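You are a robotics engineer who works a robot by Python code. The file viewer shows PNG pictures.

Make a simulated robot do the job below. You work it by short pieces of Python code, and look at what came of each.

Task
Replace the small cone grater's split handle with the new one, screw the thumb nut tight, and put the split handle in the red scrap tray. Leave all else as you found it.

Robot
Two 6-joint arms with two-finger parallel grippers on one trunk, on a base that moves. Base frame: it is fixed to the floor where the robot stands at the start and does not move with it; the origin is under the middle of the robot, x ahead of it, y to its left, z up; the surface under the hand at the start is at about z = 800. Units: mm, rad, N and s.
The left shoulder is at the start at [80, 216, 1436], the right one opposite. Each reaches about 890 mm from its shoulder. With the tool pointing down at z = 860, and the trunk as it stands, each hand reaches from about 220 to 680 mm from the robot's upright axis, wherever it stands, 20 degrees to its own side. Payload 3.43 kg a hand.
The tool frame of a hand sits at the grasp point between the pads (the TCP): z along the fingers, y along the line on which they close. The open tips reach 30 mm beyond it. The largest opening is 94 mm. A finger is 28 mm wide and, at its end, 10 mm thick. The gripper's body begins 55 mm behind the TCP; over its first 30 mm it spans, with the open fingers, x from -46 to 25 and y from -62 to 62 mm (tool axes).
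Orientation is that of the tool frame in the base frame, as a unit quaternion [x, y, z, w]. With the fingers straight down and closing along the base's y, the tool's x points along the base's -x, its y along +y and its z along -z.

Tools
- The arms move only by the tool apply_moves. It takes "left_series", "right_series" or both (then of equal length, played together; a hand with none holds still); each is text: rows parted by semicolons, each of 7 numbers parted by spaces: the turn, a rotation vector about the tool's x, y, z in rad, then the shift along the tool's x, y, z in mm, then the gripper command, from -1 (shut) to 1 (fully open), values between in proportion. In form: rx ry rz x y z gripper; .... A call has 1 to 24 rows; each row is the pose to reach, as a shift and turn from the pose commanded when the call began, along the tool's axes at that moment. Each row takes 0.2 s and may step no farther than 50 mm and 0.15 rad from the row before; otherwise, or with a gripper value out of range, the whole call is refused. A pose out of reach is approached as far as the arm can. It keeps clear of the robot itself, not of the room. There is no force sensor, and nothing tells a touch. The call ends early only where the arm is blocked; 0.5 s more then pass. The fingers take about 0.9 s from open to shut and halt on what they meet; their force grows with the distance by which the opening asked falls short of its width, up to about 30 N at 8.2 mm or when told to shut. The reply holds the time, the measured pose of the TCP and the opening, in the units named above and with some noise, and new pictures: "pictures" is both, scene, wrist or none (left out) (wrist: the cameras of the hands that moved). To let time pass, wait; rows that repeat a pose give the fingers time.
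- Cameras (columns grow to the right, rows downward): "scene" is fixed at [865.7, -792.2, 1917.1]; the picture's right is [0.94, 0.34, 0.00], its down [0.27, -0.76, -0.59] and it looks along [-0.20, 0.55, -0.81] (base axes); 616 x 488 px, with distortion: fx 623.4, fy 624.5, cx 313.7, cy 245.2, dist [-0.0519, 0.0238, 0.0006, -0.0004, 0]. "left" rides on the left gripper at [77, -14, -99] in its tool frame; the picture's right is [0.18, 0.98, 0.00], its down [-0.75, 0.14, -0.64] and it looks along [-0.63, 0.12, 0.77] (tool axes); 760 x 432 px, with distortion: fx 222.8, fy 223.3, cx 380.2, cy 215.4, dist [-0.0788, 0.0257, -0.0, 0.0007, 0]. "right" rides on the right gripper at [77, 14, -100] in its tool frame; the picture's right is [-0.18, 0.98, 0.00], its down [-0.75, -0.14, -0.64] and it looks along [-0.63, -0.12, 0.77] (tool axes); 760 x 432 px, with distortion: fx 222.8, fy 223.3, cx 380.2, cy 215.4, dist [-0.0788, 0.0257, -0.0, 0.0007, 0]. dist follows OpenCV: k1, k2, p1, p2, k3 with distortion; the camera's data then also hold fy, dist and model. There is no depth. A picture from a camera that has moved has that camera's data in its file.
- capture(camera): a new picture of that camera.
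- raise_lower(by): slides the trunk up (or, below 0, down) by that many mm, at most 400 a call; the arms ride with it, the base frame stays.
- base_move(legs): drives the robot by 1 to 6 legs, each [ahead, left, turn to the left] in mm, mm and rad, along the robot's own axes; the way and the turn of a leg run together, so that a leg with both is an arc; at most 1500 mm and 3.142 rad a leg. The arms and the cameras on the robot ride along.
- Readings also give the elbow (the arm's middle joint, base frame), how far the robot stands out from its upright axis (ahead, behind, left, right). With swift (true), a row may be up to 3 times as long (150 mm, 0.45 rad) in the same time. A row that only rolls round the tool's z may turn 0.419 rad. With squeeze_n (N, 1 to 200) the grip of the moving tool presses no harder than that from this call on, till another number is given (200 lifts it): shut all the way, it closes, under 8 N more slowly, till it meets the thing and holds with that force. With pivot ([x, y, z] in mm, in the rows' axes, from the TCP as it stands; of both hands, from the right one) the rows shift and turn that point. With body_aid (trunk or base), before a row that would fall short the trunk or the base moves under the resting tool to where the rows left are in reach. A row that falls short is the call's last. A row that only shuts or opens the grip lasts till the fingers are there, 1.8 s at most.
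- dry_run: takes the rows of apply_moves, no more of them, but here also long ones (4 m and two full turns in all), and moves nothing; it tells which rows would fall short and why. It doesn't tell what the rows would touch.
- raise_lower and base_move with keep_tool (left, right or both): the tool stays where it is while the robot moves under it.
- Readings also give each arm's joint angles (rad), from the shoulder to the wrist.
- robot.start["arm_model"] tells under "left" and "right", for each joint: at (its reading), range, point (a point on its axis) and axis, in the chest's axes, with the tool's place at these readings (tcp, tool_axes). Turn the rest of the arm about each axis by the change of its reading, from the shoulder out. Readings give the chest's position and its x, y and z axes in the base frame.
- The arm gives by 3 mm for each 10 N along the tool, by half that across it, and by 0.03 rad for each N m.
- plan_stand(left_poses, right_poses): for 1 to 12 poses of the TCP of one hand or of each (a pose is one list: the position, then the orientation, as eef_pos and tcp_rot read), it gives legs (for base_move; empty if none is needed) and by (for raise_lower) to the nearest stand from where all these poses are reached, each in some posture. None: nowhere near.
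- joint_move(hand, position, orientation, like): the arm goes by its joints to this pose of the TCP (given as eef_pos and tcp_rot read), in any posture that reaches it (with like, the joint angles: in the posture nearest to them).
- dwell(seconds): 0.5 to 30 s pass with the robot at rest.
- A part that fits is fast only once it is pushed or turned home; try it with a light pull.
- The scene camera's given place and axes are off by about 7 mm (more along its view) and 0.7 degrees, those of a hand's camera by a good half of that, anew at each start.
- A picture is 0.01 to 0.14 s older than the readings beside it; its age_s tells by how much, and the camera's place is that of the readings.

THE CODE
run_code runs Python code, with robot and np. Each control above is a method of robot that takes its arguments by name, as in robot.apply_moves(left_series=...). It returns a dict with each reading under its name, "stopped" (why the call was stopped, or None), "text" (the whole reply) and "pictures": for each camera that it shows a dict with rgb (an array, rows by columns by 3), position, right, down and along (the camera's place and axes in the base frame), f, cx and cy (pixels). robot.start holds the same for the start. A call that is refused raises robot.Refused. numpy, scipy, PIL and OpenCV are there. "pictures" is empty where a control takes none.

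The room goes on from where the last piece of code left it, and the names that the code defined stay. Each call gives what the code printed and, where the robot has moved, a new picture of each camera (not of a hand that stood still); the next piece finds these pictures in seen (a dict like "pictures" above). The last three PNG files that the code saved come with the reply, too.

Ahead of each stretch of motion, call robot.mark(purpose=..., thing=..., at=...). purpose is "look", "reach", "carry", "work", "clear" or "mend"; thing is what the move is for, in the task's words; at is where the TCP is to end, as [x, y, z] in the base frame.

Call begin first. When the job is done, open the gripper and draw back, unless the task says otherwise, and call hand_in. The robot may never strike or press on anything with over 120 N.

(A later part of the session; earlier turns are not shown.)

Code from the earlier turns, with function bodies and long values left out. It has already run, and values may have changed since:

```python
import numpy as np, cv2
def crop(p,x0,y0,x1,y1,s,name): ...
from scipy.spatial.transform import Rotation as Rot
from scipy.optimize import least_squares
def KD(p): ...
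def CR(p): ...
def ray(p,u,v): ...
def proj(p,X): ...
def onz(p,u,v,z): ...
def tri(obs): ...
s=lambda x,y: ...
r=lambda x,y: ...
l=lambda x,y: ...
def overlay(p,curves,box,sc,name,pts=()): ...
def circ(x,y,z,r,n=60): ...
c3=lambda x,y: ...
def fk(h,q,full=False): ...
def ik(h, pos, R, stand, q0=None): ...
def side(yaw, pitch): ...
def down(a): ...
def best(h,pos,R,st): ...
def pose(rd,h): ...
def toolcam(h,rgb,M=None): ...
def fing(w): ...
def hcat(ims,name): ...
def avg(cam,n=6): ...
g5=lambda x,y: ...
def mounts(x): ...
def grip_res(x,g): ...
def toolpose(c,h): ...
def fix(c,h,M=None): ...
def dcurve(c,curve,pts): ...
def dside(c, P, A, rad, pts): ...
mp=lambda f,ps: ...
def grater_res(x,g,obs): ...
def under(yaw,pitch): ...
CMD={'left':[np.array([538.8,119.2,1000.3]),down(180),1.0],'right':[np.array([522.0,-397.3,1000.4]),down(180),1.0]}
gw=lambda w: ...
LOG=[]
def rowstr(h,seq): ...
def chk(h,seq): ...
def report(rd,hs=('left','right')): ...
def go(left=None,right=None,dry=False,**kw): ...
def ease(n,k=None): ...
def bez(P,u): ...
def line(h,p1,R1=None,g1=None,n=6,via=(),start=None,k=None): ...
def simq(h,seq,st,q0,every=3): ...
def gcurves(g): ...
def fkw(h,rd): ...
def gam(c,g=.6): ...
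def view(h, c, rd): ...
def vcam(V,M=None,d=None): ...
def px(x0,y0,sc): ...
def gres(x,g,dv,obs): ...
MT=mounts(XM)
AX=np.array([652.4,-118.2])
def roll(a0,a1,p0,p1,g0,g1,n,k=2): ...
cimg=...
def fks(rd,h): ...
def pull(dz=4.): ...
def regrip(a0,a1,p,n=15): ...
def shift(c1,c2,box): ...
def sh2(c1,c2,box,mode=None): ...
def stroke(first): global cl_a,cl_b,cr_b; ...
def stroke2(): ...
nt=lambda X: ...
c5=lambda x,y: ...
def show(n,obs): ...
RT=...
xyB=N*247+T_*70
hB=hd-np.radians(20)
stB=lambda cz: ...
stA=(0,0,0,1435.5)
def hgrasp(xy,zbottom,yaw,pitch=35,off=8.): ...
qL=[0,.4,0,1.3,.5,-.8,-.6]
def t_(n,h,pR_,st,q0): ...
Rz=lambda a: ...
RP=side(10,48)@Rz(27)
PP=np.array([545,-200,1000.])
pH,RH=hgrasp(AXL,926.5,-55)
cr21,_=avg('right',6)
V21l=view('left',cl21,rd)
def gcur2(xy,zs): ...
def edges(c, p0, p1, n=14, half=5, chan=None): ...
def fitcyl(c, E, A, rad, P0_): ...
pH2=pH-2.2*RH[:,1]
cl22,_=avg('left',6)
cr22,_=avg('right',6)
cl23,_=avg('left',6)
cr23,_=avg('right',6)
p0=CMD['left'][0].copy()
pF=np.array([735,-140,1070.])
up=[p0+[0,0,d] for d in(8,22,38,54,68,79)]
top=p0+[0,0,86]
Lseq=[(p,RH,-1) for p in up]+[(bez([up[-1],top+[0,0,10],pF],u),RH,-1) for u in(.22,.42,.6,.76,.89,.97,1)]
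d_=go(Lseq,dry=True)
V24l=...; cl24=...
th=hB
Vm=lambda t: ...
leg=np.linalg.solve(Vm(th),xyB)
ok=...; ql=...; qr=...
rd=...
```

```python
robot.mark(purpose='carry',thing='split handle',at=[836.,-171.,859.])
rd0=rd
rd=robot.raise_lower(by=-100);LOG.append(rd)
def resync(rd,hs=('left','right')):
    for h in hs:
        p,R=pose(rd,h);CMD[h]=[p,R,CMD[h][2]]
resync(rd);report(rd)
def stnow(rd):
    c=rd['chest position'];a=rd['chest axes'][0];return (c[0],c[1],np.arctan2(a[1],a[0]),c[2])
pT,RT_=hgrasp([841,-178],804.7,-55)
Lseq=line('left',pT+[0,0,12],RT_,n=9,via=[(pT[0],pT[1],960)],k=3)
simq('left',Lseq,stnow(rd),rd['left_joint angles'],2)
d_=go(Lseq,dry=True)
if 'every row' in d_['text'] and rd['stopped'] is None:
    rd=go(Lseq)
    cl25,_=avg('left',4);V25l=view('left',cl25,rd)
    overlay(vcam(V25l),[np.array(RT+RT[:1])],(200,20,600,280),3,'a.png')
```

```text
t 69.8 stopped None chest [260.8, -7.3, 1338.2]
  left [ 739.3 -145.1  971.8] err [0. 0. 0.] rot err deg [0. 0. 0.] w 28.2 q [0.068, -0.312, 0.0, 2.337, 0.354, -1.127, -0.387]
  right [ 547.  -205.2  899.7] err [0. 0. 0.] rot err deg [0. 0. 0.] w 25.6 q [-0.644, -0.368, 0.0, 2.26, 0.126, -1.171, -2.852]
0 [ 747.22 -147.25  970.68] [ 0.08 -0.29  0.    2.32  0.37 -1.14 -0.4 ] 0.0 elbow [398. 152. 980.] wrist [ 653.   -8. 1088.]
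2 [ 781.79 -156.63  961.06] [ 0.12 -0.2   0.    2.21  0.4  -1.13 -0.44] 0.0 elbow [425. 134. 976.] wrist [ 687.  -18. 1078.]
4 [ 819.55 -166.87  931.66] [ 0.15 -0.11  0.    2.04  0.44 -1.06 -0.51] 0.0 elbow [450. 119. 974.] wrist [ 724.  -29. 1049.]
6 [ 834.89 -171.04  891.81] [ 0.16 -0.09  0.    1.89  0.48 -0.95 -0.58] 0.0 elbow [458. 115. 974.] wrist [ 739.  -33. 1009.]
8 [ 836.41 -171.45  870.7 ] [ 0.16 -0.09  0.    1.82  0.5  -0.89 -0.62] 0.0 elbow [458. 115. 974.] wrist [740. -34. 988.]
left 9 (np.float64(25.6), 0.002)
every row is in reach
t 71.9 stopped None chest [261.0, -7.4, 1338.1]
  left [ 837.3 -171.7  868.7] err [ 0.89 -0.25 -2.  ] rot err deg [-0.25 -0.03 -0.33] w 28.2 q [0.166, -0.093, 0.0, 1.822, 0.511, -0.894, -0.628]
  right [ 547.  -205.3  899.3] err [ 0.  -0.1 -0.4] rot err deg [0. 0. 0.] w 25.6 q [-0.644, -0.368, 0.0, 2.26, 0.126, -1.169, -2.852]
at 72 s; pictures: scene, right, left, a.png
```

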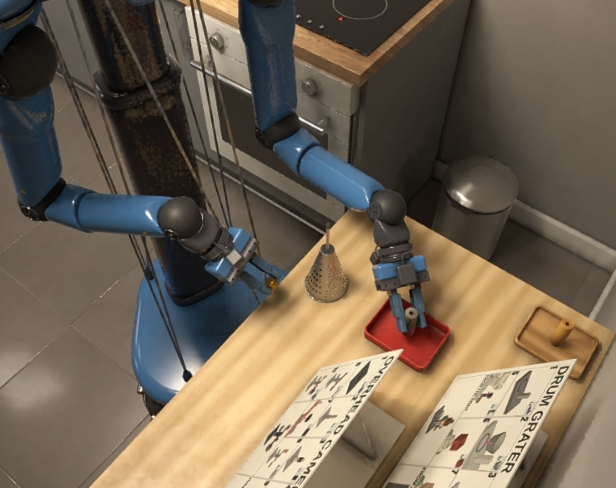

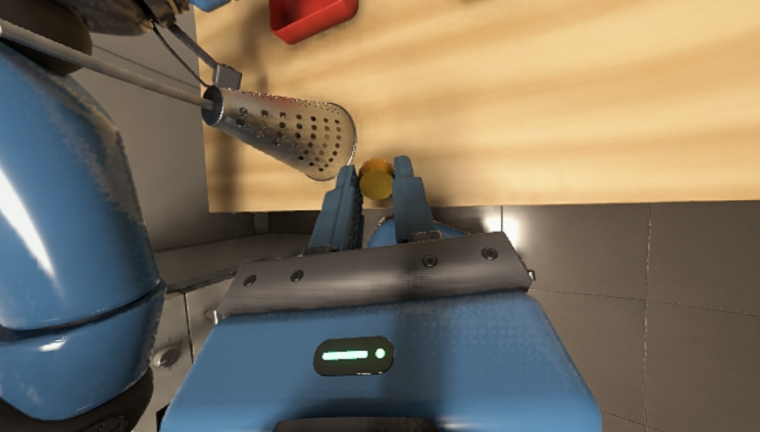

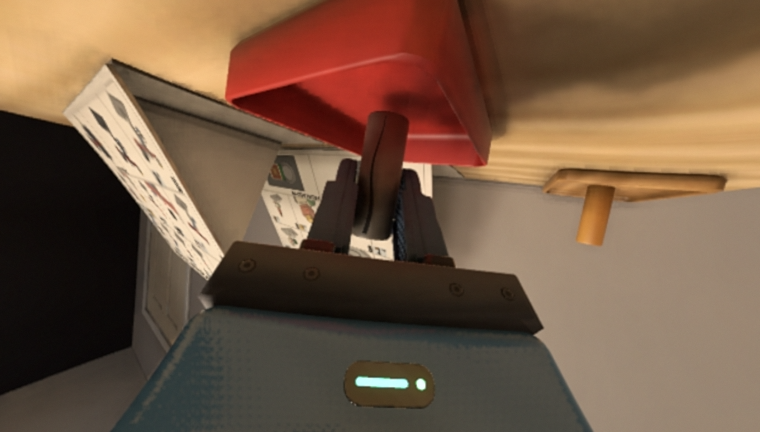

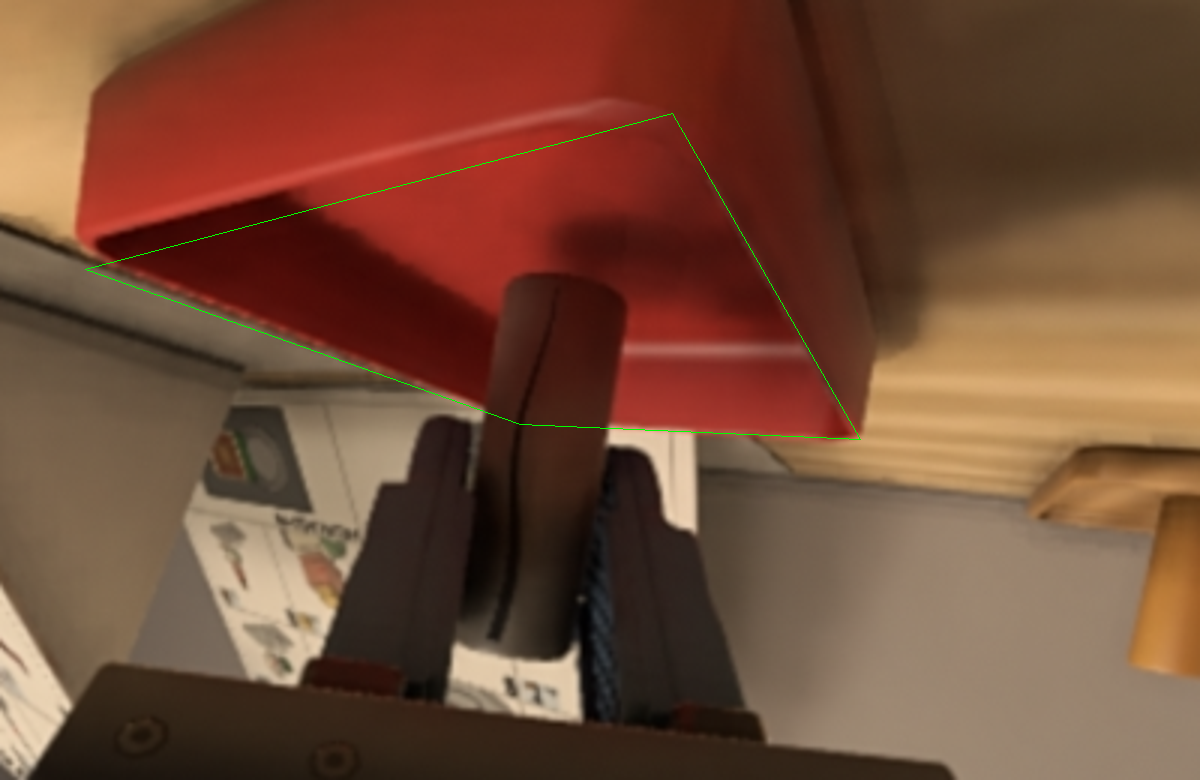

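```python
rd=go(left=line('left',CMD['left'][0]+[0,0,-10.5],n=3,k=1))
cl26,_=avg('left',4)
hcat([cimg(cl25,(330,60,450,180),6,.6),cimg(cl26,(330,60,450,180),6,.6)],'a.png')
print(fks(LOG[-2],'left'),fks(rd,'left'))
```

```text
t 72.9 stopped None chest [260.9, -7.4, 1338.1]
  left [ 837.9 -171.2  859.1] err [ 1.49  0.25 -1.1 ] rot err deg [-0.13  0.09 -0.17] w 28.2 q [0.164, -0.094, 0.0, 1.787, 0.525, -0.86, -0.649]
  right [ 547.  -205.3  899.3] err [ 0.  -0.1 -0.4] rot err deg [0. 0. 0.] w 25.6 q [-0.646, -0.368, 0.0, 2.26, 0.126, -1.169, -2.852]
[ 836.38 -170.52  870.06] [ 836.15 -171.17  858.93]
at 73 s; pictures: scene, left, a.png
```

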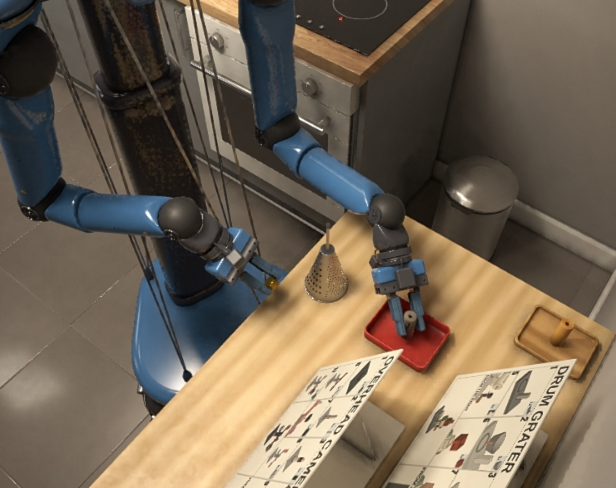

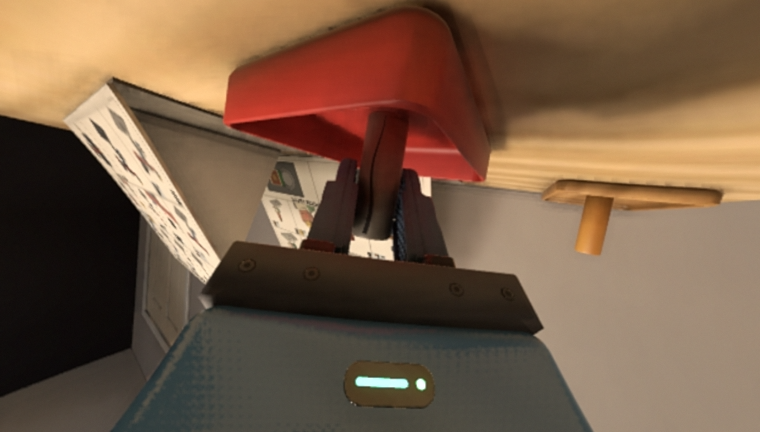

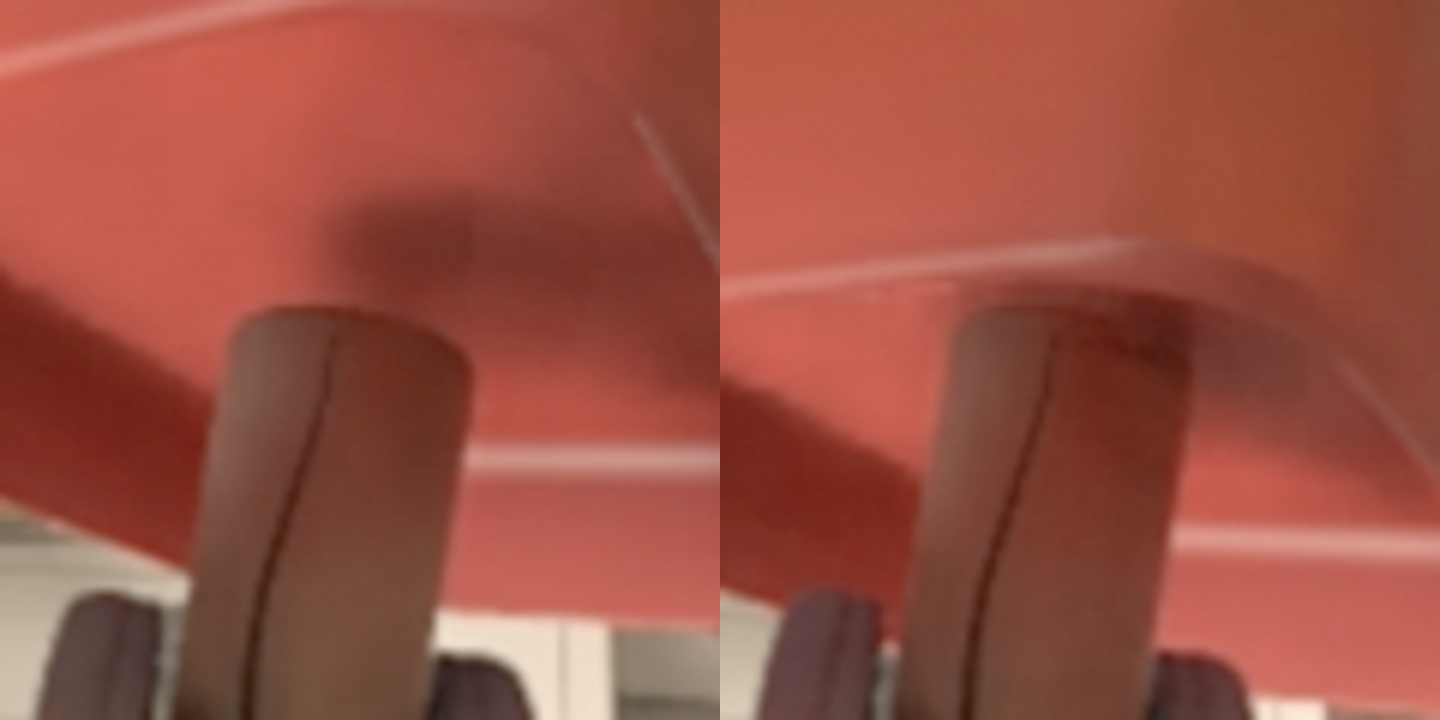

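```python
pd=CMD['left'][0]+[0,0,-2.3];Rl=CMD['left'][1]
pN,RN=hgrasp([1125.5,-96],810,-28)
pre=pN-70*RN[:,2]
st0=(pd,Rl,gw(52))
way=[(bez([pd,pd-90*Rl[:,2]+[0,0,10],(900,-40,950),pre],u),Rl@Rot.from_rotvec(Rot.from_matrix(Rl.T@RN).as_rotvec()*(u*u*(3-2*u))).as_matrix(),gw(52)) for u in ease(14,3)]
simq('left',way+[(pN,RN,0)],stnow(rd),rd['left_joint angles'],2)
for p,R,g in way[:9]:
    tips=[p+R@[x,y,z] for x in(-14,14) for y in(-26,-36,26,36) for z in(10,30)]
    print(p.round(),min(round(float(np.hypot(max(0,np.linalg.norm(t[:2]-[841,-178])-12.2),max(0,t[2]-876))),1) for t in tips),end=' | ')
d_=go([(pd,Rl,-1),(pd,Rl,gw(52))]+way,dry=True)
if 'every row' in d_['text']:
    rd=go(left=[(pd,Rl,-1)])
    robot.mark(purpose='clear',thing='split handle',at=[float(v) for v in pd])
    rd=go(left=[(pd,Rl,gw(52))])
    robot.mark(purpose='reach',thing='new handle',at=[float(v) for v in pN])
    rd=go(left=way)
    cl27,_=avg('left',6);V27l=view('left',cl27,rd)
    overlay(vcam(V27l),gcur2([1125.5,-96],((810,12.2),(882,12.2))),(280,60,500,260),5,'a.png')
```

```text
0 [ 833.76 -167.31  862.05] [ 0.17 -0.1   0.    1.81  0.52 -0.87 -0.64] 0.0 elbow [453. 117. 974.] wrist [737. -30. 980.]
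2 [ 827.16 -146.42  881.26] [ 0.21 -0.15  0.    1.91  0.51 -0.93 -0.62] 0.0 elbow [439. 124. 974.] wrist [728. -11. 999.]
4 [ 838.27 -114.01  905.81] [ 0.28 -0.17  0.    2.01  0.47 -0.99 -0.56] 0.0 elbow [432. 125. 975.] wrist [ 727.   12. 1023.]
6 [873.32 -86.24 921.33] [ 0.34 -0.12  0.    2.01  0.41 -1.01 -0.47] 0.0 elbow [449. 118. 974.] wrist [ 748.   25. 1039.]
8 [929.22 -66.98 926.19] [ 0.39 -0.    0.    1.91  0.34 -1.   -0.39] 0.0 elbow [489. 108. 976.] wrist [ 791.   28. 1044.]
10 [1002.83  -60.07  918.76] [ 0.42  0.17  0.    1.67  0.29 -0.92 -0.34] 0.0 elbow [549.  95. 987.] wrist [ 856.   22. 1036.]
12 [1056.46  -63.75  907.16] [ 0.43  0.31  0.    1.44  0.3  -0.83 -0.36] 0.0 elbow [ 597.   85. 1004.] wrist [ 908.   15. 1025.]
14 [1118.44  -92.24  864.  ] [ 0.4   0.54  0.    0.94  0.37 -0.57 -0.46] 0.0 elbow [ 667.   63. 1047.] wrist [970. -13. 982.]
[ 834. -167.  862.] 13.8 | [ 830. -159.  870.] 12.5 | [ 827. -146.  881.] 6.2 | [ 830. -130.  895.] 12.9 | [ 838. -114.  906.] 21.3 | [853. -99. 915.] 31.1 | [873. -86. 921.] 48.5 | [899. -75. 925.] 71.4 | [929. -67. 926.] 98.9 | left 16 (np.float64(39.2), 0.064)
every row is in reach
t 73.2 stopped None chest [260.4, -7.2, 1338.2]
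  left [ 837.9 -171.3  859. ] err [1.49 0.15 1.1 ] rot err deg [-0.22  0.14 -0.22] w 28.2 q [0.164, -0.094, 0.0, 1.784, 0.529, -0.857, -0.651]
  right [ 546.7 -205.2  899.5] err [-0.3  0.  -0.2] rot err deg [0. 0. 0.] w 25.6 q [-0.644, -0.368, 0.0, 2.26, 0.126, -1.169, -2.852]
t 74.2 stopped None chest [260.8, -7.4, 1338.1]
  left [ 837.2 -172.3  855.8] err [ 0.79 -0.85 -2.1 ] rot err deg [-0.07  0.    0.17] w 52.2 q [0.159, -0.094, 0.0, 1.78, 0.517, -0.852, -0.642]
  right [ 546.9 -205.3  899.3] err [-0.1 -0.1 -0.4] rot err deg [0. 0. 0.] w 25.6 q [-0.644, -0.368, 0.0, 2.26, 0.126, -1.169, -2.852]
t 77.5 stopped None chest [261.1, -7.4, 1338.1]
  left [1066.8  -63.7  903.2] err [-1.01  1.62 -0.95] rot err deg [ 0.12  0.1  -0.01] w 52.2 q [0.433, 0.335, 0.0, 1.393, 0.314, -0.812, -0.382]
  right [ 547.1 -205.3  899.2] err [ 0.1 -0.1 -0.5] rot err deg [0. 0. 0.] w 25.6 q [-0.644, -0.368, 0.0, 2.26, 0.126, -1.169, -2.852]
at 77 s; pictures: scene, left, a.png
```

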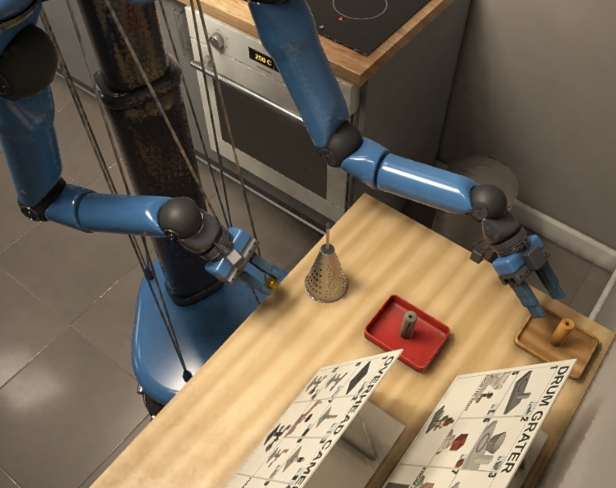

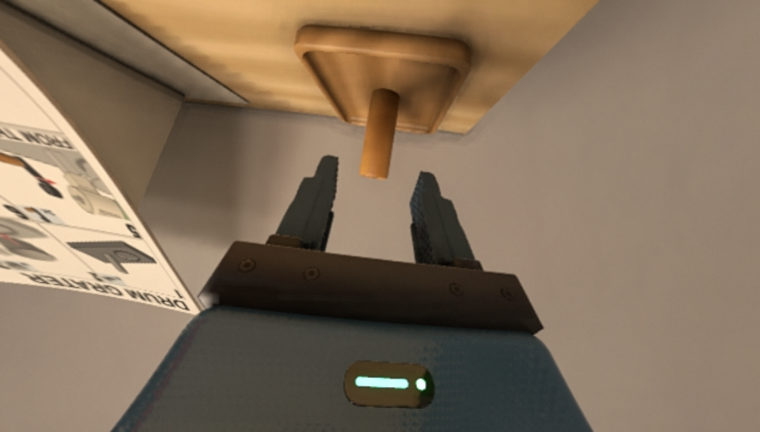

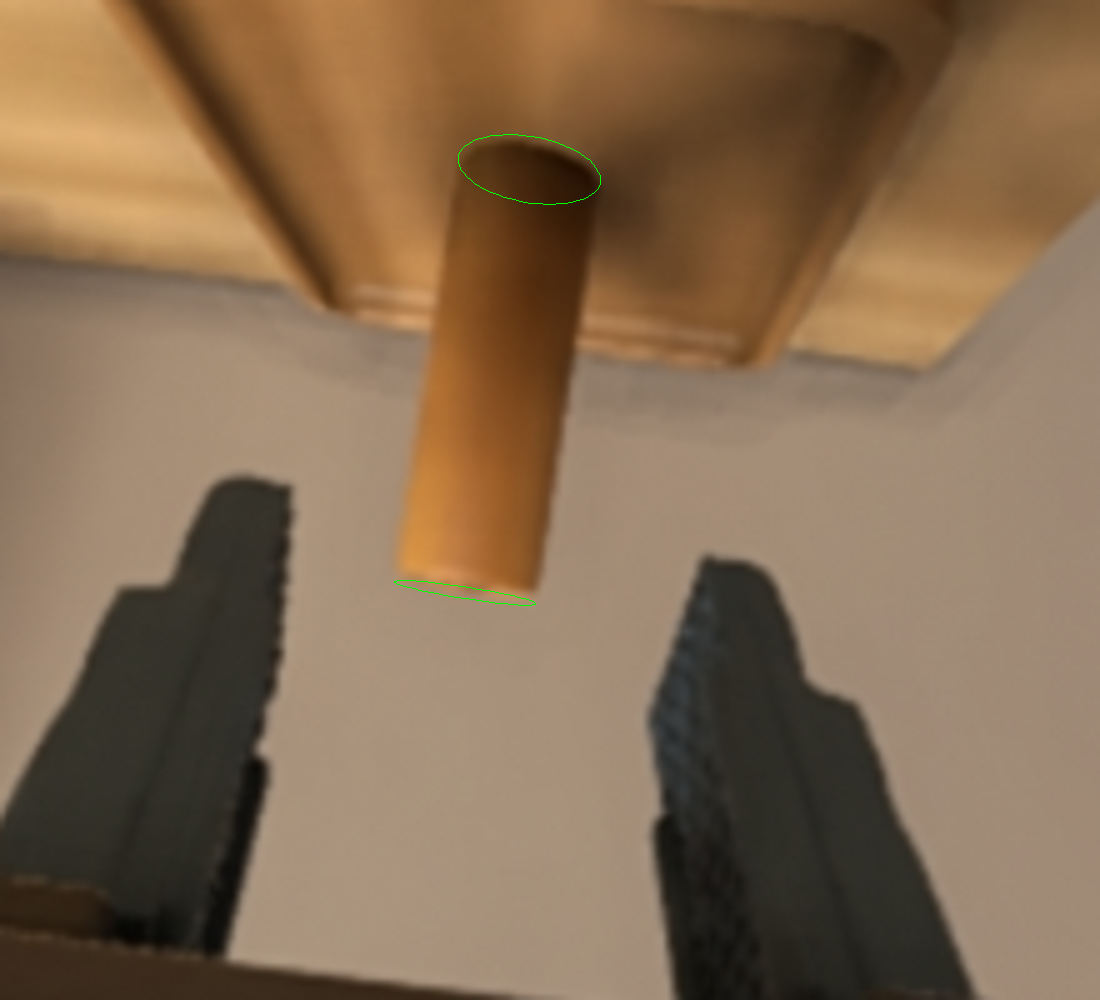

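```python
def sil(c,xy,z0,z1,rad=12.2,half=3,n=10):
    o=c['position'];d=np.r_[np.array(xy)-o[:2],0];D=np.linalg.norm(d);d/=D;m=np.array([-d[1],d[0],0]);E=[]
    for sg in(-1,1):
        off=sg*m*rad*np.sqrt(1-(rad/D)**2)-d*rad*rad/D
        q=proj(c,[np.r_[xy,z0]+off,np.r_[xy,z1]+off]);E.append(edges(c,q[0],q[1],n,half))
    return np.r_[E[0],E[1]]
Vs=[V27l,V25l,V24l,V21l]
Cs=[vcam(V) for V in Vs];Es=[sil(c,[1125.5,-96],835,874,half=3.5) for c in Cs]
s_=least_squares(lambda v:np.concatenate([dside(c,np.r_[v[:2],850],np.array([0,0,1.]),v[2],E)*w for c,E,w in zip(Cs,Es,(1,.5,.4,.3))]),[1125.5,-96,12.2],loss='soft_l1',f_scale=.3)
print(s_.x,s_.fun.reshape(4,2,-1).mean(2))
print('single view',fitcyl(Cs[0],Es[0],np.array([0,0,1.]),12.2,np.r_[1125.5,-96,850]))
NHxy=s_.x[:2]
a5=px(280,60,5)
for nm,q,sgn in(('bottom front',(535,143),-1),('top back',(468,587),1)):
    o,d=ray(Cs[0],*a5(*q));D=np.linalg.norm(NHxy-o[:2])+sgn*11.5;print(nm,o[2]+d[2]/np.linalg.norm(d[:2])*D)
```

```text
[1131.17  -98.52   12.64] [[ 0.01  0.02]
 [-0.02 -0.04]
 [-0.14 -0.02]
 [ 0.04 -0.03]]
single view (array([1124.61,  -95.5 ,  850.  ]), np.float64(0.10436755552453517))
bottom front 807.6158164505399
top back 879.3809842476517
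at 77 s; pictures: none, as the robot has not moved
```

```python
pN,RN=hgrasp([1128,-97.1],808.3,-28)
pN=pN+np.array([.6,-1.0,.8])
rd=go(left=line('left',pN,RN,gw(44),n=6))
cl28,_=avg('left',6);V28l=view('left',cl28,rd)
C28=vcam(V28l);E28=sil(C28,[1128,-97.1],818,872,half=4)
tc=toolcam('left',cl28['rgb'],MT);Av=V28l['R'].T@[0,0,1.]
for rad in(12.2,12.5):
    P,e=fitcyl(tc,E28,Av,rad,np.zeros(3));print(rad,'tool',P,e,'world',V28l['p']+V28l['R']@P)
hcat([cimg(cl22,(320,90,440,270),5,.6),cimg(cl28,(320,90,440,270),5,.6)],'a.png')
```

```text
t 79.6 stopped None chest [261.1, -7.4, 1338.1]
  left [1121.4  -94.3  861.4] err [-0.14  0.04 -1.7 ] rot err deg [-0.08  0.15 -0.11] w 43.6 q [0.398, 0.552, 0.0, 0.918, 0.38, -0.555, -0.466]
  right [ 547.1 -205.3  899.2] err [ 0.1 -0.1 -0.5] rot err deg [0. 0. 0.] w 25.6 q [-0.644, -0.368, 0.0, 2.26, 0.126, -1.169, -2.852]
12.2 tool [-2.67  1.1   3.81] 0.08471697568866297 world [1125.92  -95.36  862.33]
12.5 tool [-4.51  1.41  6.43] 0.0847169756834237 world [1128.9   -96.6   862.33]
at 80 s; pictures: scene, left, a.png
```

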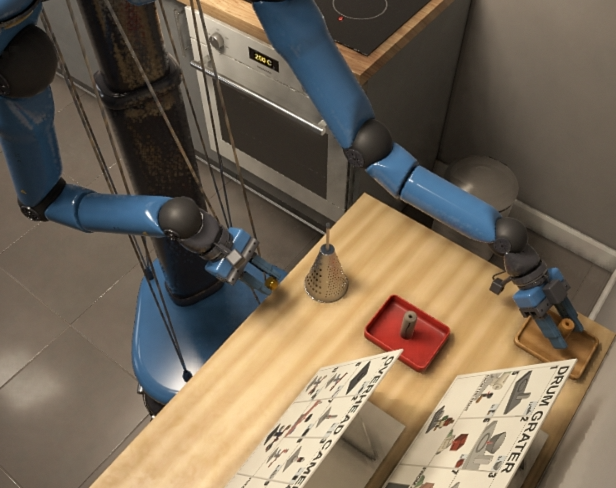

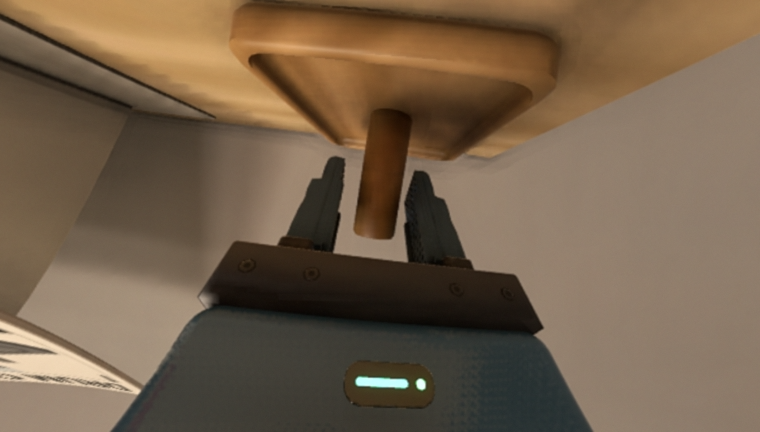

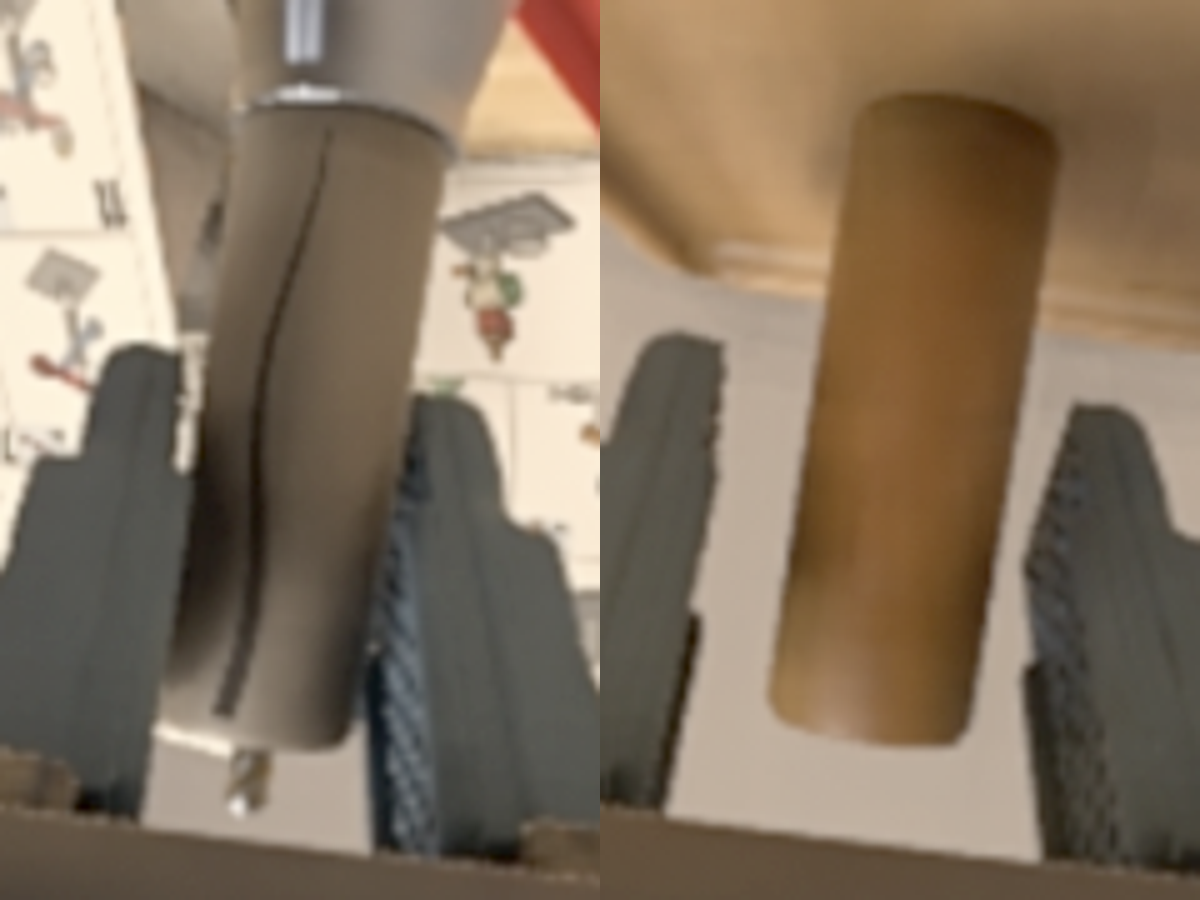

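```python
p2=CMD['left'][0]+1.1*RN[:,1]
rd=go(left=[(p2,RN,gw(36)),(p2,RN,-1)])
cl29,_=avg('left',6)
if 21<rd['left_gripper_width']<30:
    robot.mark(purpose='carry',thing='new handle',at=[650.,-110.,1075.])
    rdb=rd
    rd=robot.raise_lower(by=162);LOG.append(rd);print(rd['text'])
    dz=rd['chest position'][2]-rdb['chest position'][2]
    for h in CMD: CMD[h][0]=CMD[h][0]+[0,0,162]
    report(rd)
    cl30,_=avg('left',6)
    hcat([cimg(cl24,(320,90,440,270),4,.6),cimg(cl29,(320,90,440,270),4,.6),cimg(cl30,(320,90,440,270),4,.6)],'a.png')
```

```text
t 80.7 stopped None chest [260.6, -7.4, 1338.1]
  left [1121.2  -93.5  862.5] err [-0.85 -0.13 -0.6 ] rot err deg [-0.21  0.02 -0.18] w 28.4 q [0.4, 0.552, 0.0, 0.916, 0.387, -0.555, -0.471]
  right [ 546.8 -205.3  899.3] err [-0.2 -0.1 -0.4] rot err deg [0. 0. 0.] w 25.6 q [-0.644, -0.368, 0.0, 2.26, 0.126, -1.169, -2.852]
t: 83.3
left_eef_pos: [1121.9, -91.5, 1022.6]
left_tcp_rot: [0.214, 0.86, -0.112, 0.449]
left_gripper_width: 28.4
left_joint angles: [0.401, 0.55, 0.0, 0.93, 0.379, -0.567, -0.464]
left_elbow: [668.6, 64.3, 1206.8]
right_eef_pos: [548.0, -205.8, 1059.3]
right_tcp_rot: [0.924, -0.138, 0.34, -0.113]
right_gripper_width: 25.6
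right_joint angles: [-0.644, -0.365, 0.0, 2.269, 0.126, -1.182, -2.852]
right_elbow: [100.6, -226.7, 1146.3]
trunk travel left (down, up): [-829.0, 11.0]
robot x, y, heading: [265.2, -3.7, -0.646]
stands out: [773.0, 373.0, 493.0, 371.0]
chest position: [262.4, -7.6, 1496.3]
chest axes: [[0.7981, -0.6025, -0.0004], [0.6025, 0.7981, -0.0001], [0.0004, -0.0002, 1.0]]
t 83.3 stopped None chest [262.4, -7.6, 1496.3]
  left [1121.9  -91.5 1022.6] err [-0.15  1.87 -2.5 ] rot err deg [-0.09 -0.11  0.04] w 28.4 q [0.401, 0.55, 0.0, 0.93, 0.379, -0.567, -0.464]
  right [ 548.  -205.8 1059.3] err [ 1.  -0.6 -2.4] rot err deg [0. 0. 0.] w 25.6 q [-0.644, -0.365, 0.0, 2.269, 0.126, -1.182, -2.852]
at 83 s; pictures: scene, right, left, a.png
```

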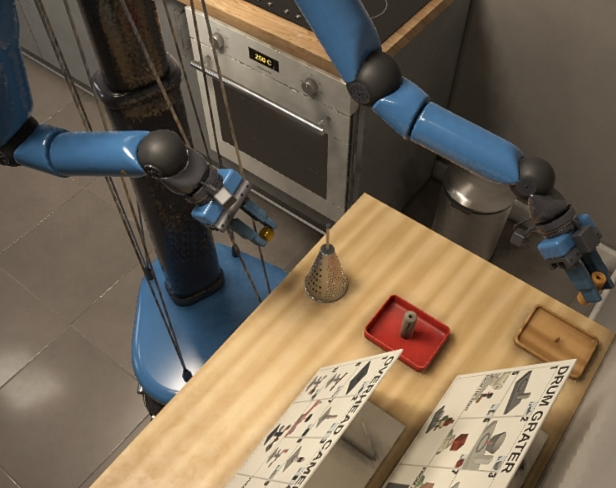

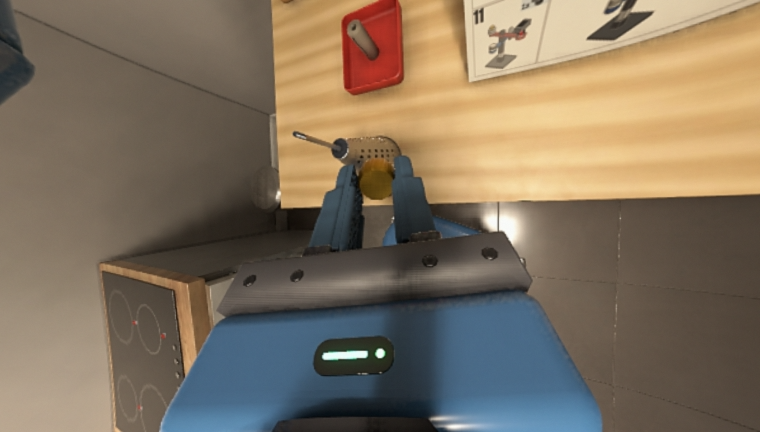

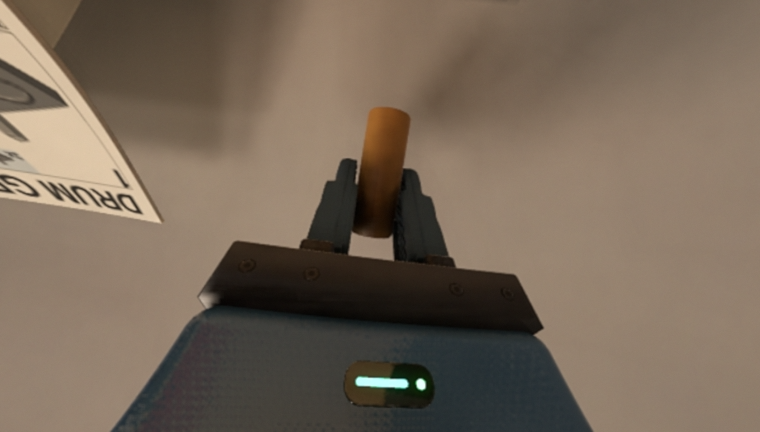

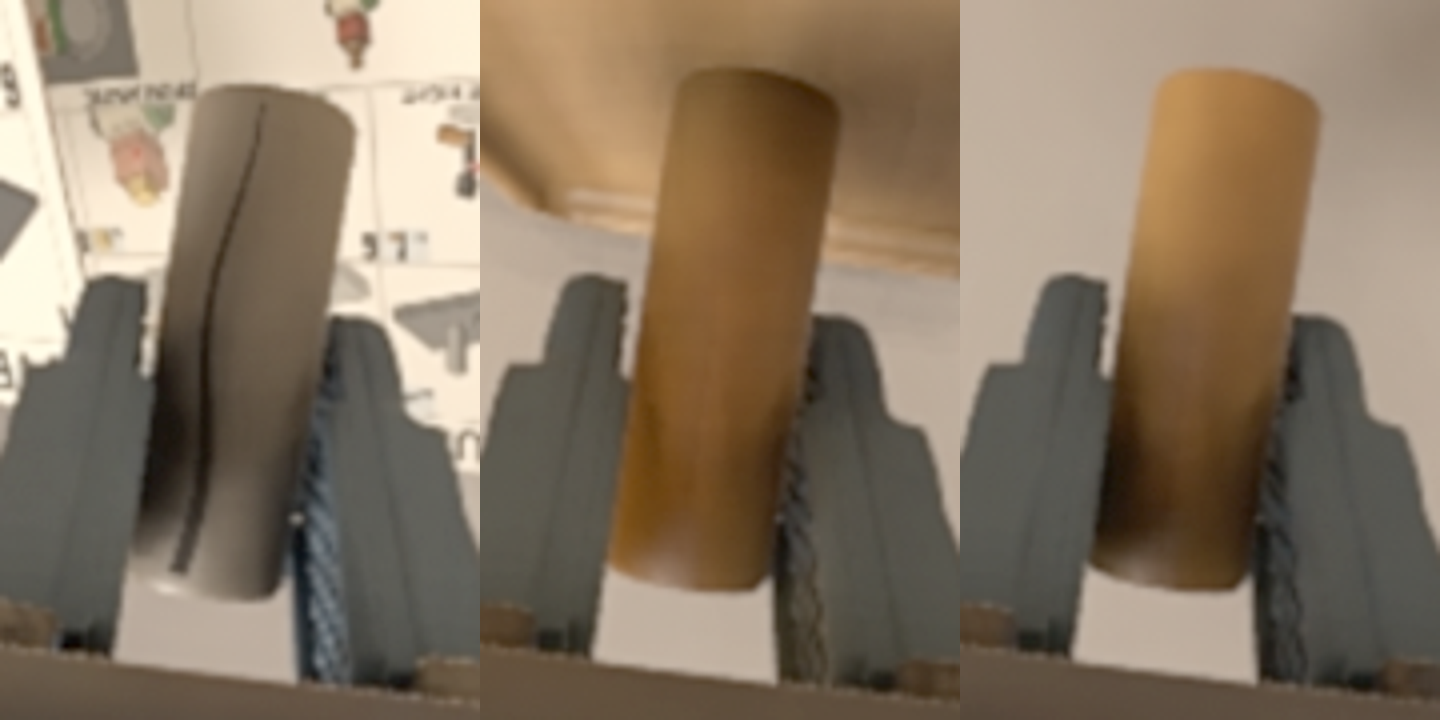

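```python
for h in CMD: CMD[h][0]=CMD[h][0]+[0,0,-2.]
pI,RI=hgrasp(AX,1021+2.5,-75,off=7.)
Lseq=line('left',pI,RI,n=17,via=[(860,-70,1090)],k=4)
simq('left',Lseq,stnow(rd),rd['left_joint angles'],3)
d_=go(Lseq,dry=True)
if 'every row' in d_['text']:
    robot.mark(purpose='carry',thing='new handle',at=[float(v) for v in pI-[0,0,94]])
    rd=go(Lseq)
    cl31,_=avg('left',8);cr31,_=avg('right',8);V31l=view('left',cl31,rd);V31r=view('right',cr31,rd)
    Z2=((926.8,13.7),(1008,2.5),(1021,12.3),(1093,12.3))
    overlay(gam(vcam(V31l),.7),gcur2(AX,Z2),(330,0,450,260),5,'a.png');overlay(gam(vcam(V31r),.7),gcur2(AX,Z2),(180,60,380,190),7,'b.png')
```

```text
0 [1114.    -92.67 1025.14] [ 0.4   0.52  0.    0.99  0.38 -0.59 -0.47] 0.0 elbow [ 662.   65. 1200.] wrist [ 967.  -12. 1143.]
3 [1042.67  -87.72 1041.81] [ 0.41  0.3   0.    1.38  0.44 -0.81 -0.54] 0.0 elbow [ 595.   83. 1161.] wrist [ 905.    9. 1159.]
6 [ 928.26  -84.98 1062.82] [ 0.42  0.03  0.    1.8   0.55 -1.03 -0.67] 0.0 elbow [ 503.  106. 1135.] wrist [ 812.   36. 1180.]
9 [ 819.46  -89.15 1075.37] [ 0.41 -0.2   0.    2.07  0.66 -1.16 -0.8 ] 0.0 elbow [ 422.  125. 1134.] wrist [ 728.   52. 1193.]
12 [ 716.27 -100.22 1079.47] [ 0.34 -0.41  0.    2.25  0.74 -1.21 -0.92] 0.0 elbow [ 351.  149. 1149.] wrist [ 653.   55. 1197.]
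15 [ 657.04 -110.18 1077.87] [ 0.25 -0.52  0.    2.31  0.77 -1.19 -0.97] 0.0 elbow [ 318.  174. 1164.] wrist [ 612.   51. 1195.]
16 [ 650.59 -111.44 1077.5 ] [ 0.24 -0.54  0.    2.31  0.77 -1.18 -0.98] 0.0 elbow [ 315.  178. 1166.] wrist [ 607.   51. 1195.]
left 17 (np.float64(39.6), 0.063)
every row is in reach
t 87.1 stopped None chest [262.0, -7.5, 1496.4]
  left [ 650.6 -109.  1077.2] err [ 0.01  2.44 -0.3 ] rot err deg [-0.04 -0.23  0.05] w 28.4 q [0.241, -0.541, 0.0, 2.316, 0.768, -1.178, -0.984]
  right [ 548.3 -204.8 1060.8] err [1.3 0.4 1.1] rot err deg [0. 0. 0.] w 25.6 q [-0.644, -0.365, 0.0, 2.269, 0.126, -1.183, -2.852]
at 87 s; pictures: scene, left, a.png, b.png
```

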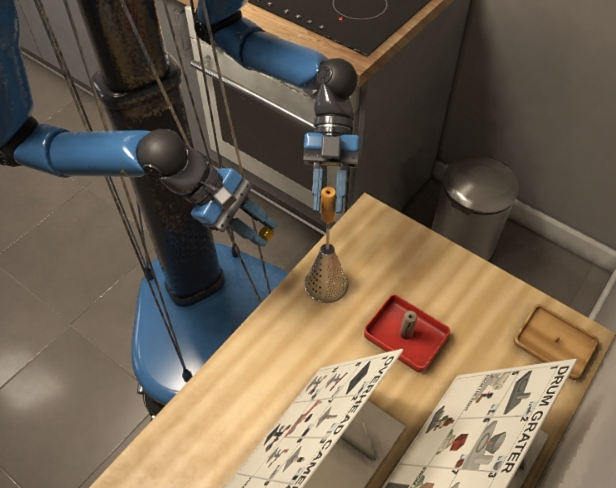

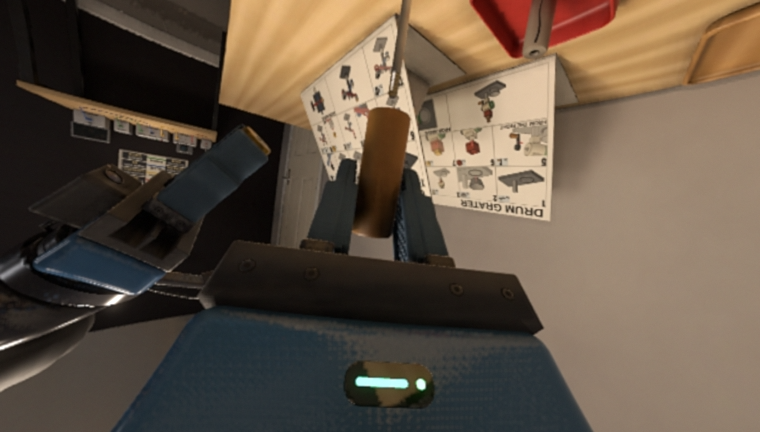

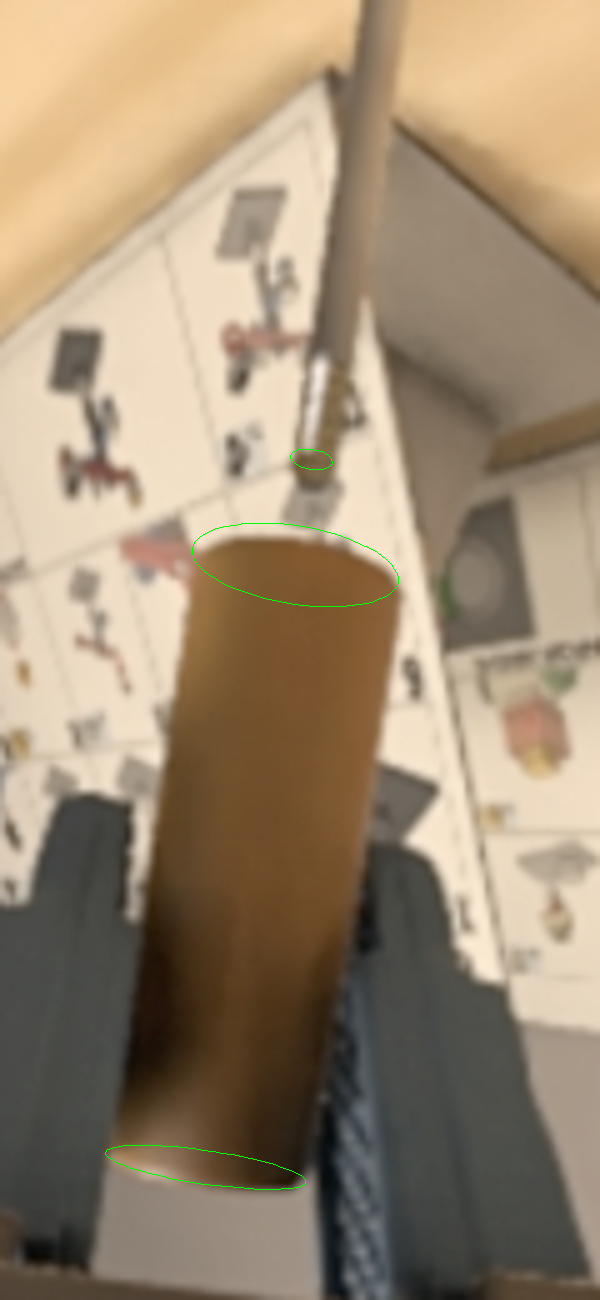

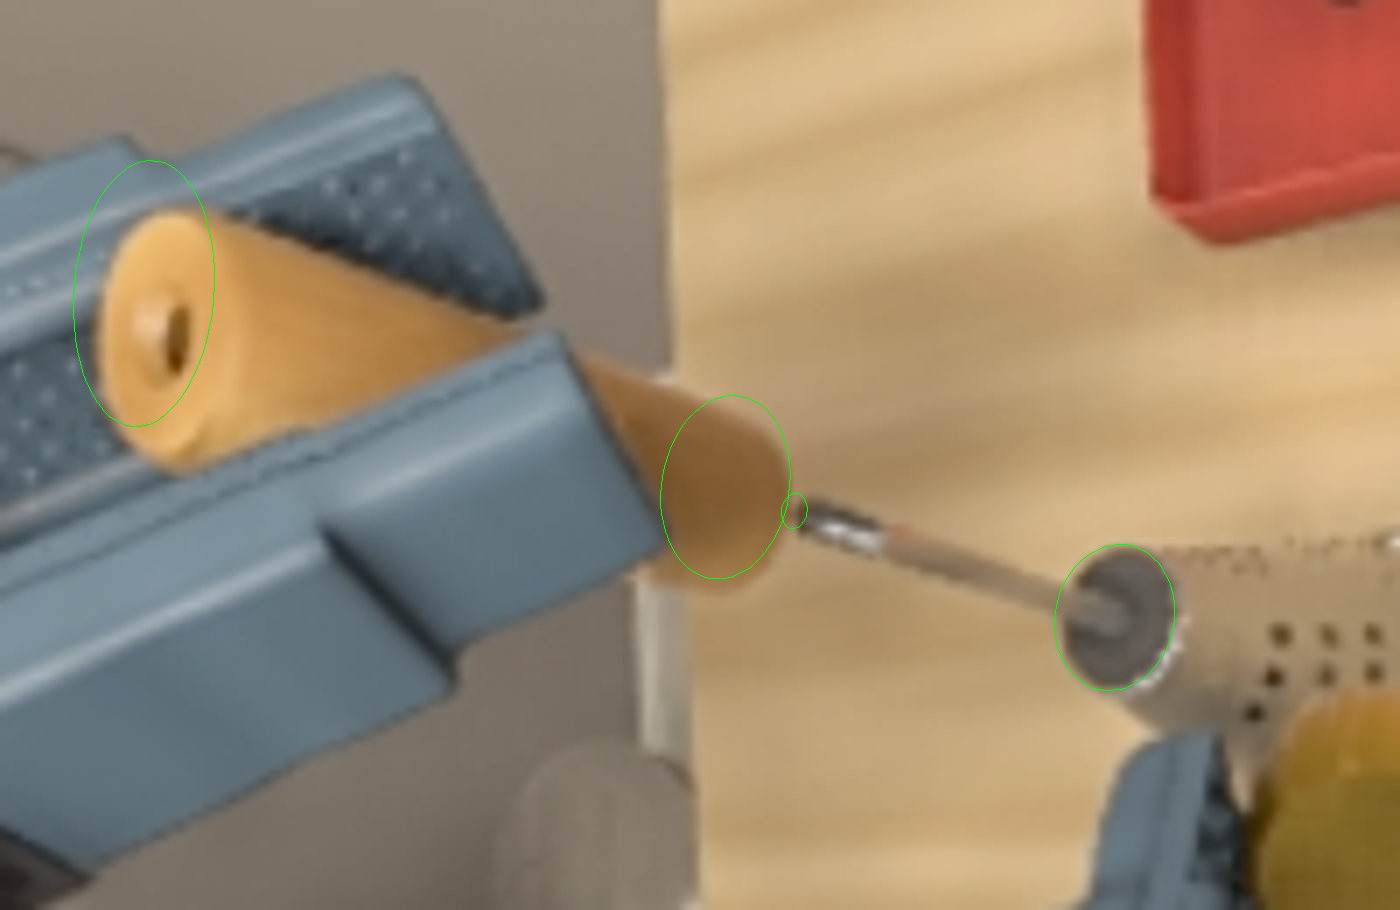

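```python
def circ3(P,A,rad,n=90):
    A=A/np.linalg.norm(A);e1=np.cross(A,[0,1,0.]);e1/=np.linalg.norm(e1);e2=np.cross(A,e1);a=np.linspace(0,2*np.pi,n)
    return P+rad*(np.outer(np.cos(a),e1)+np.outer(np.sin(a),e2))
b7=px(180,60,7);l5=px(330,0,5)
CL,CRr=vcam(V31l),vcam(V31r)
HL=np.r_[edges(cl31,l5(190,600),l5(158,830),8,2.5),edges(cl31,l5(398,625),l5(372,820),8,2.5)]
HL2=np.r_[edges(cl30,l5(190,600),l5(153,860),8,2.5),edges(cl30,l5(398,625),l5(372,820),8,2.5)]
HR=np.r_[edges(cr31,b7(250,222),b7(490,316),8,2),edges(cr31,b7(610,362),b7(725,408),6,2)]
RL=np.r_[edges(cl31,l5(353,40),l5(313,340),10,2.5),edges(cl31,l5(403,30),l5(362,290),10,2.5)]
RR=np.r_[edges(cr31,b7(900,527),b7(1040,580),8,2),edges(cr31,b7(895,562),b7(1035,611),8,2)]
HLb=mp(l5,[(205,547),(240,537),(290,538),(340,549),(380,570)]);HLt=mp(l5,[(125,1162),(180,1183),(240,1192),(285,1192)])
HRb=mp(b7,[(775,447),(790,490),(779,555),(745,590),(700,597)]);HRt=mp(b7,[(175,208),(130,232),(103,300),(100,380),(130,445),(180,473)])
def hres(v):
    P=v[:3];A=np.array([v[3],v[4],1]);A/=np.linalg.norm(A);rad=v[5];Ln=v[6];P1=P+A*Ln
    return np.r_[dside(CL,P,A,rad,HL)*2,dside(CL,P,A,rad,HL2)*2,dside(CRr,P,A,rad,HR)*2,dcurve(CL,circ3(P+A*.3,A,rad-.4),HLb),dcurve(CL,circ3(P1-A*.3,A,rad-.4),HLt),dcurve(CRr,circ3(P+A*.3,A,rad-.4),HRb),dcurve(CRr,circ3(P1-A*.3,A,rad-.4),HRt),(rad-12.35)/.2]
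s_=least_squares(hres,[652,-116,1022,0,0,12.3,72],loss='soft_l1',x_scale=[1,1,1,.01,.01,.1,1]);HP=s_.x
print('handle',HP[:3],'tilt deg',np.degrees(HP[3:5]),HP[5:],s_.fun.std(),np.sqrt(np.diag(np.linalg.inv(s_.jac.T@s_.jac)))*[1,1,1,57,57,1,1])
def rres(v):
    P=np.r_[v[:2],1008];A=np.array([v[2],v[3],1]);A/=np.linalg.norm(A)
    return np.r_[dside(CL,P,A,v[4],RL)*2,dside(CRr,P,A,v[5],RR)*2,v[2:4]/.002]
s2=least_squares(rres,[652,-118,0,0,2.5,2.5],loss='soft_l1',x_scale=[1,1,.01,.01,1,1]);RPp=s2.x
print('rod',RPp[:2],np.degrees(RPp[2:4]),RPp[4:],s2.fun.std())
print('tip',tri([(CL,*l5(310,475)),(CRr,*b7(793,513))]),'collar',onz(CRr,*b7(1117,620),926.8))
A=np.array([HP[3],HP[4],1]);cs=[circ3(HP[:3],A,HP[5]),circ3(HP[:3]+A*HP[6],A,HP[5]),np.array([HP[:3]+A*72,HP[:3]-A*95]),circ(*RPp[:2],1009,2.5),circ(*RPp[:2],926.8,13.7)]
overlay(gam(CL,.7),cs,(330,0,450,260),5,'a.png');overlay(gam(CRr,.7),cs,(180,60,380,190),7,'b.png');
```

```text
handle [ 651.92 -114.99 1022.89] tilt deg [-0.34 -0.42] [12.29 69.3 ] 1.4805892662469635 [0.15 0.29 0.32 0.33 0.49 0.05 0.62]
rod [ 652.53 -117.86] [-0.03 -0.01] [2.6  2.75] 0.9763522756156
tip (array([ 652.15, -118.59, 1009.27]), [0.6, 0.6]) collar [ 651.7 -118.8  926.8]
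at 87 s; pictures: a.png, b.png
```

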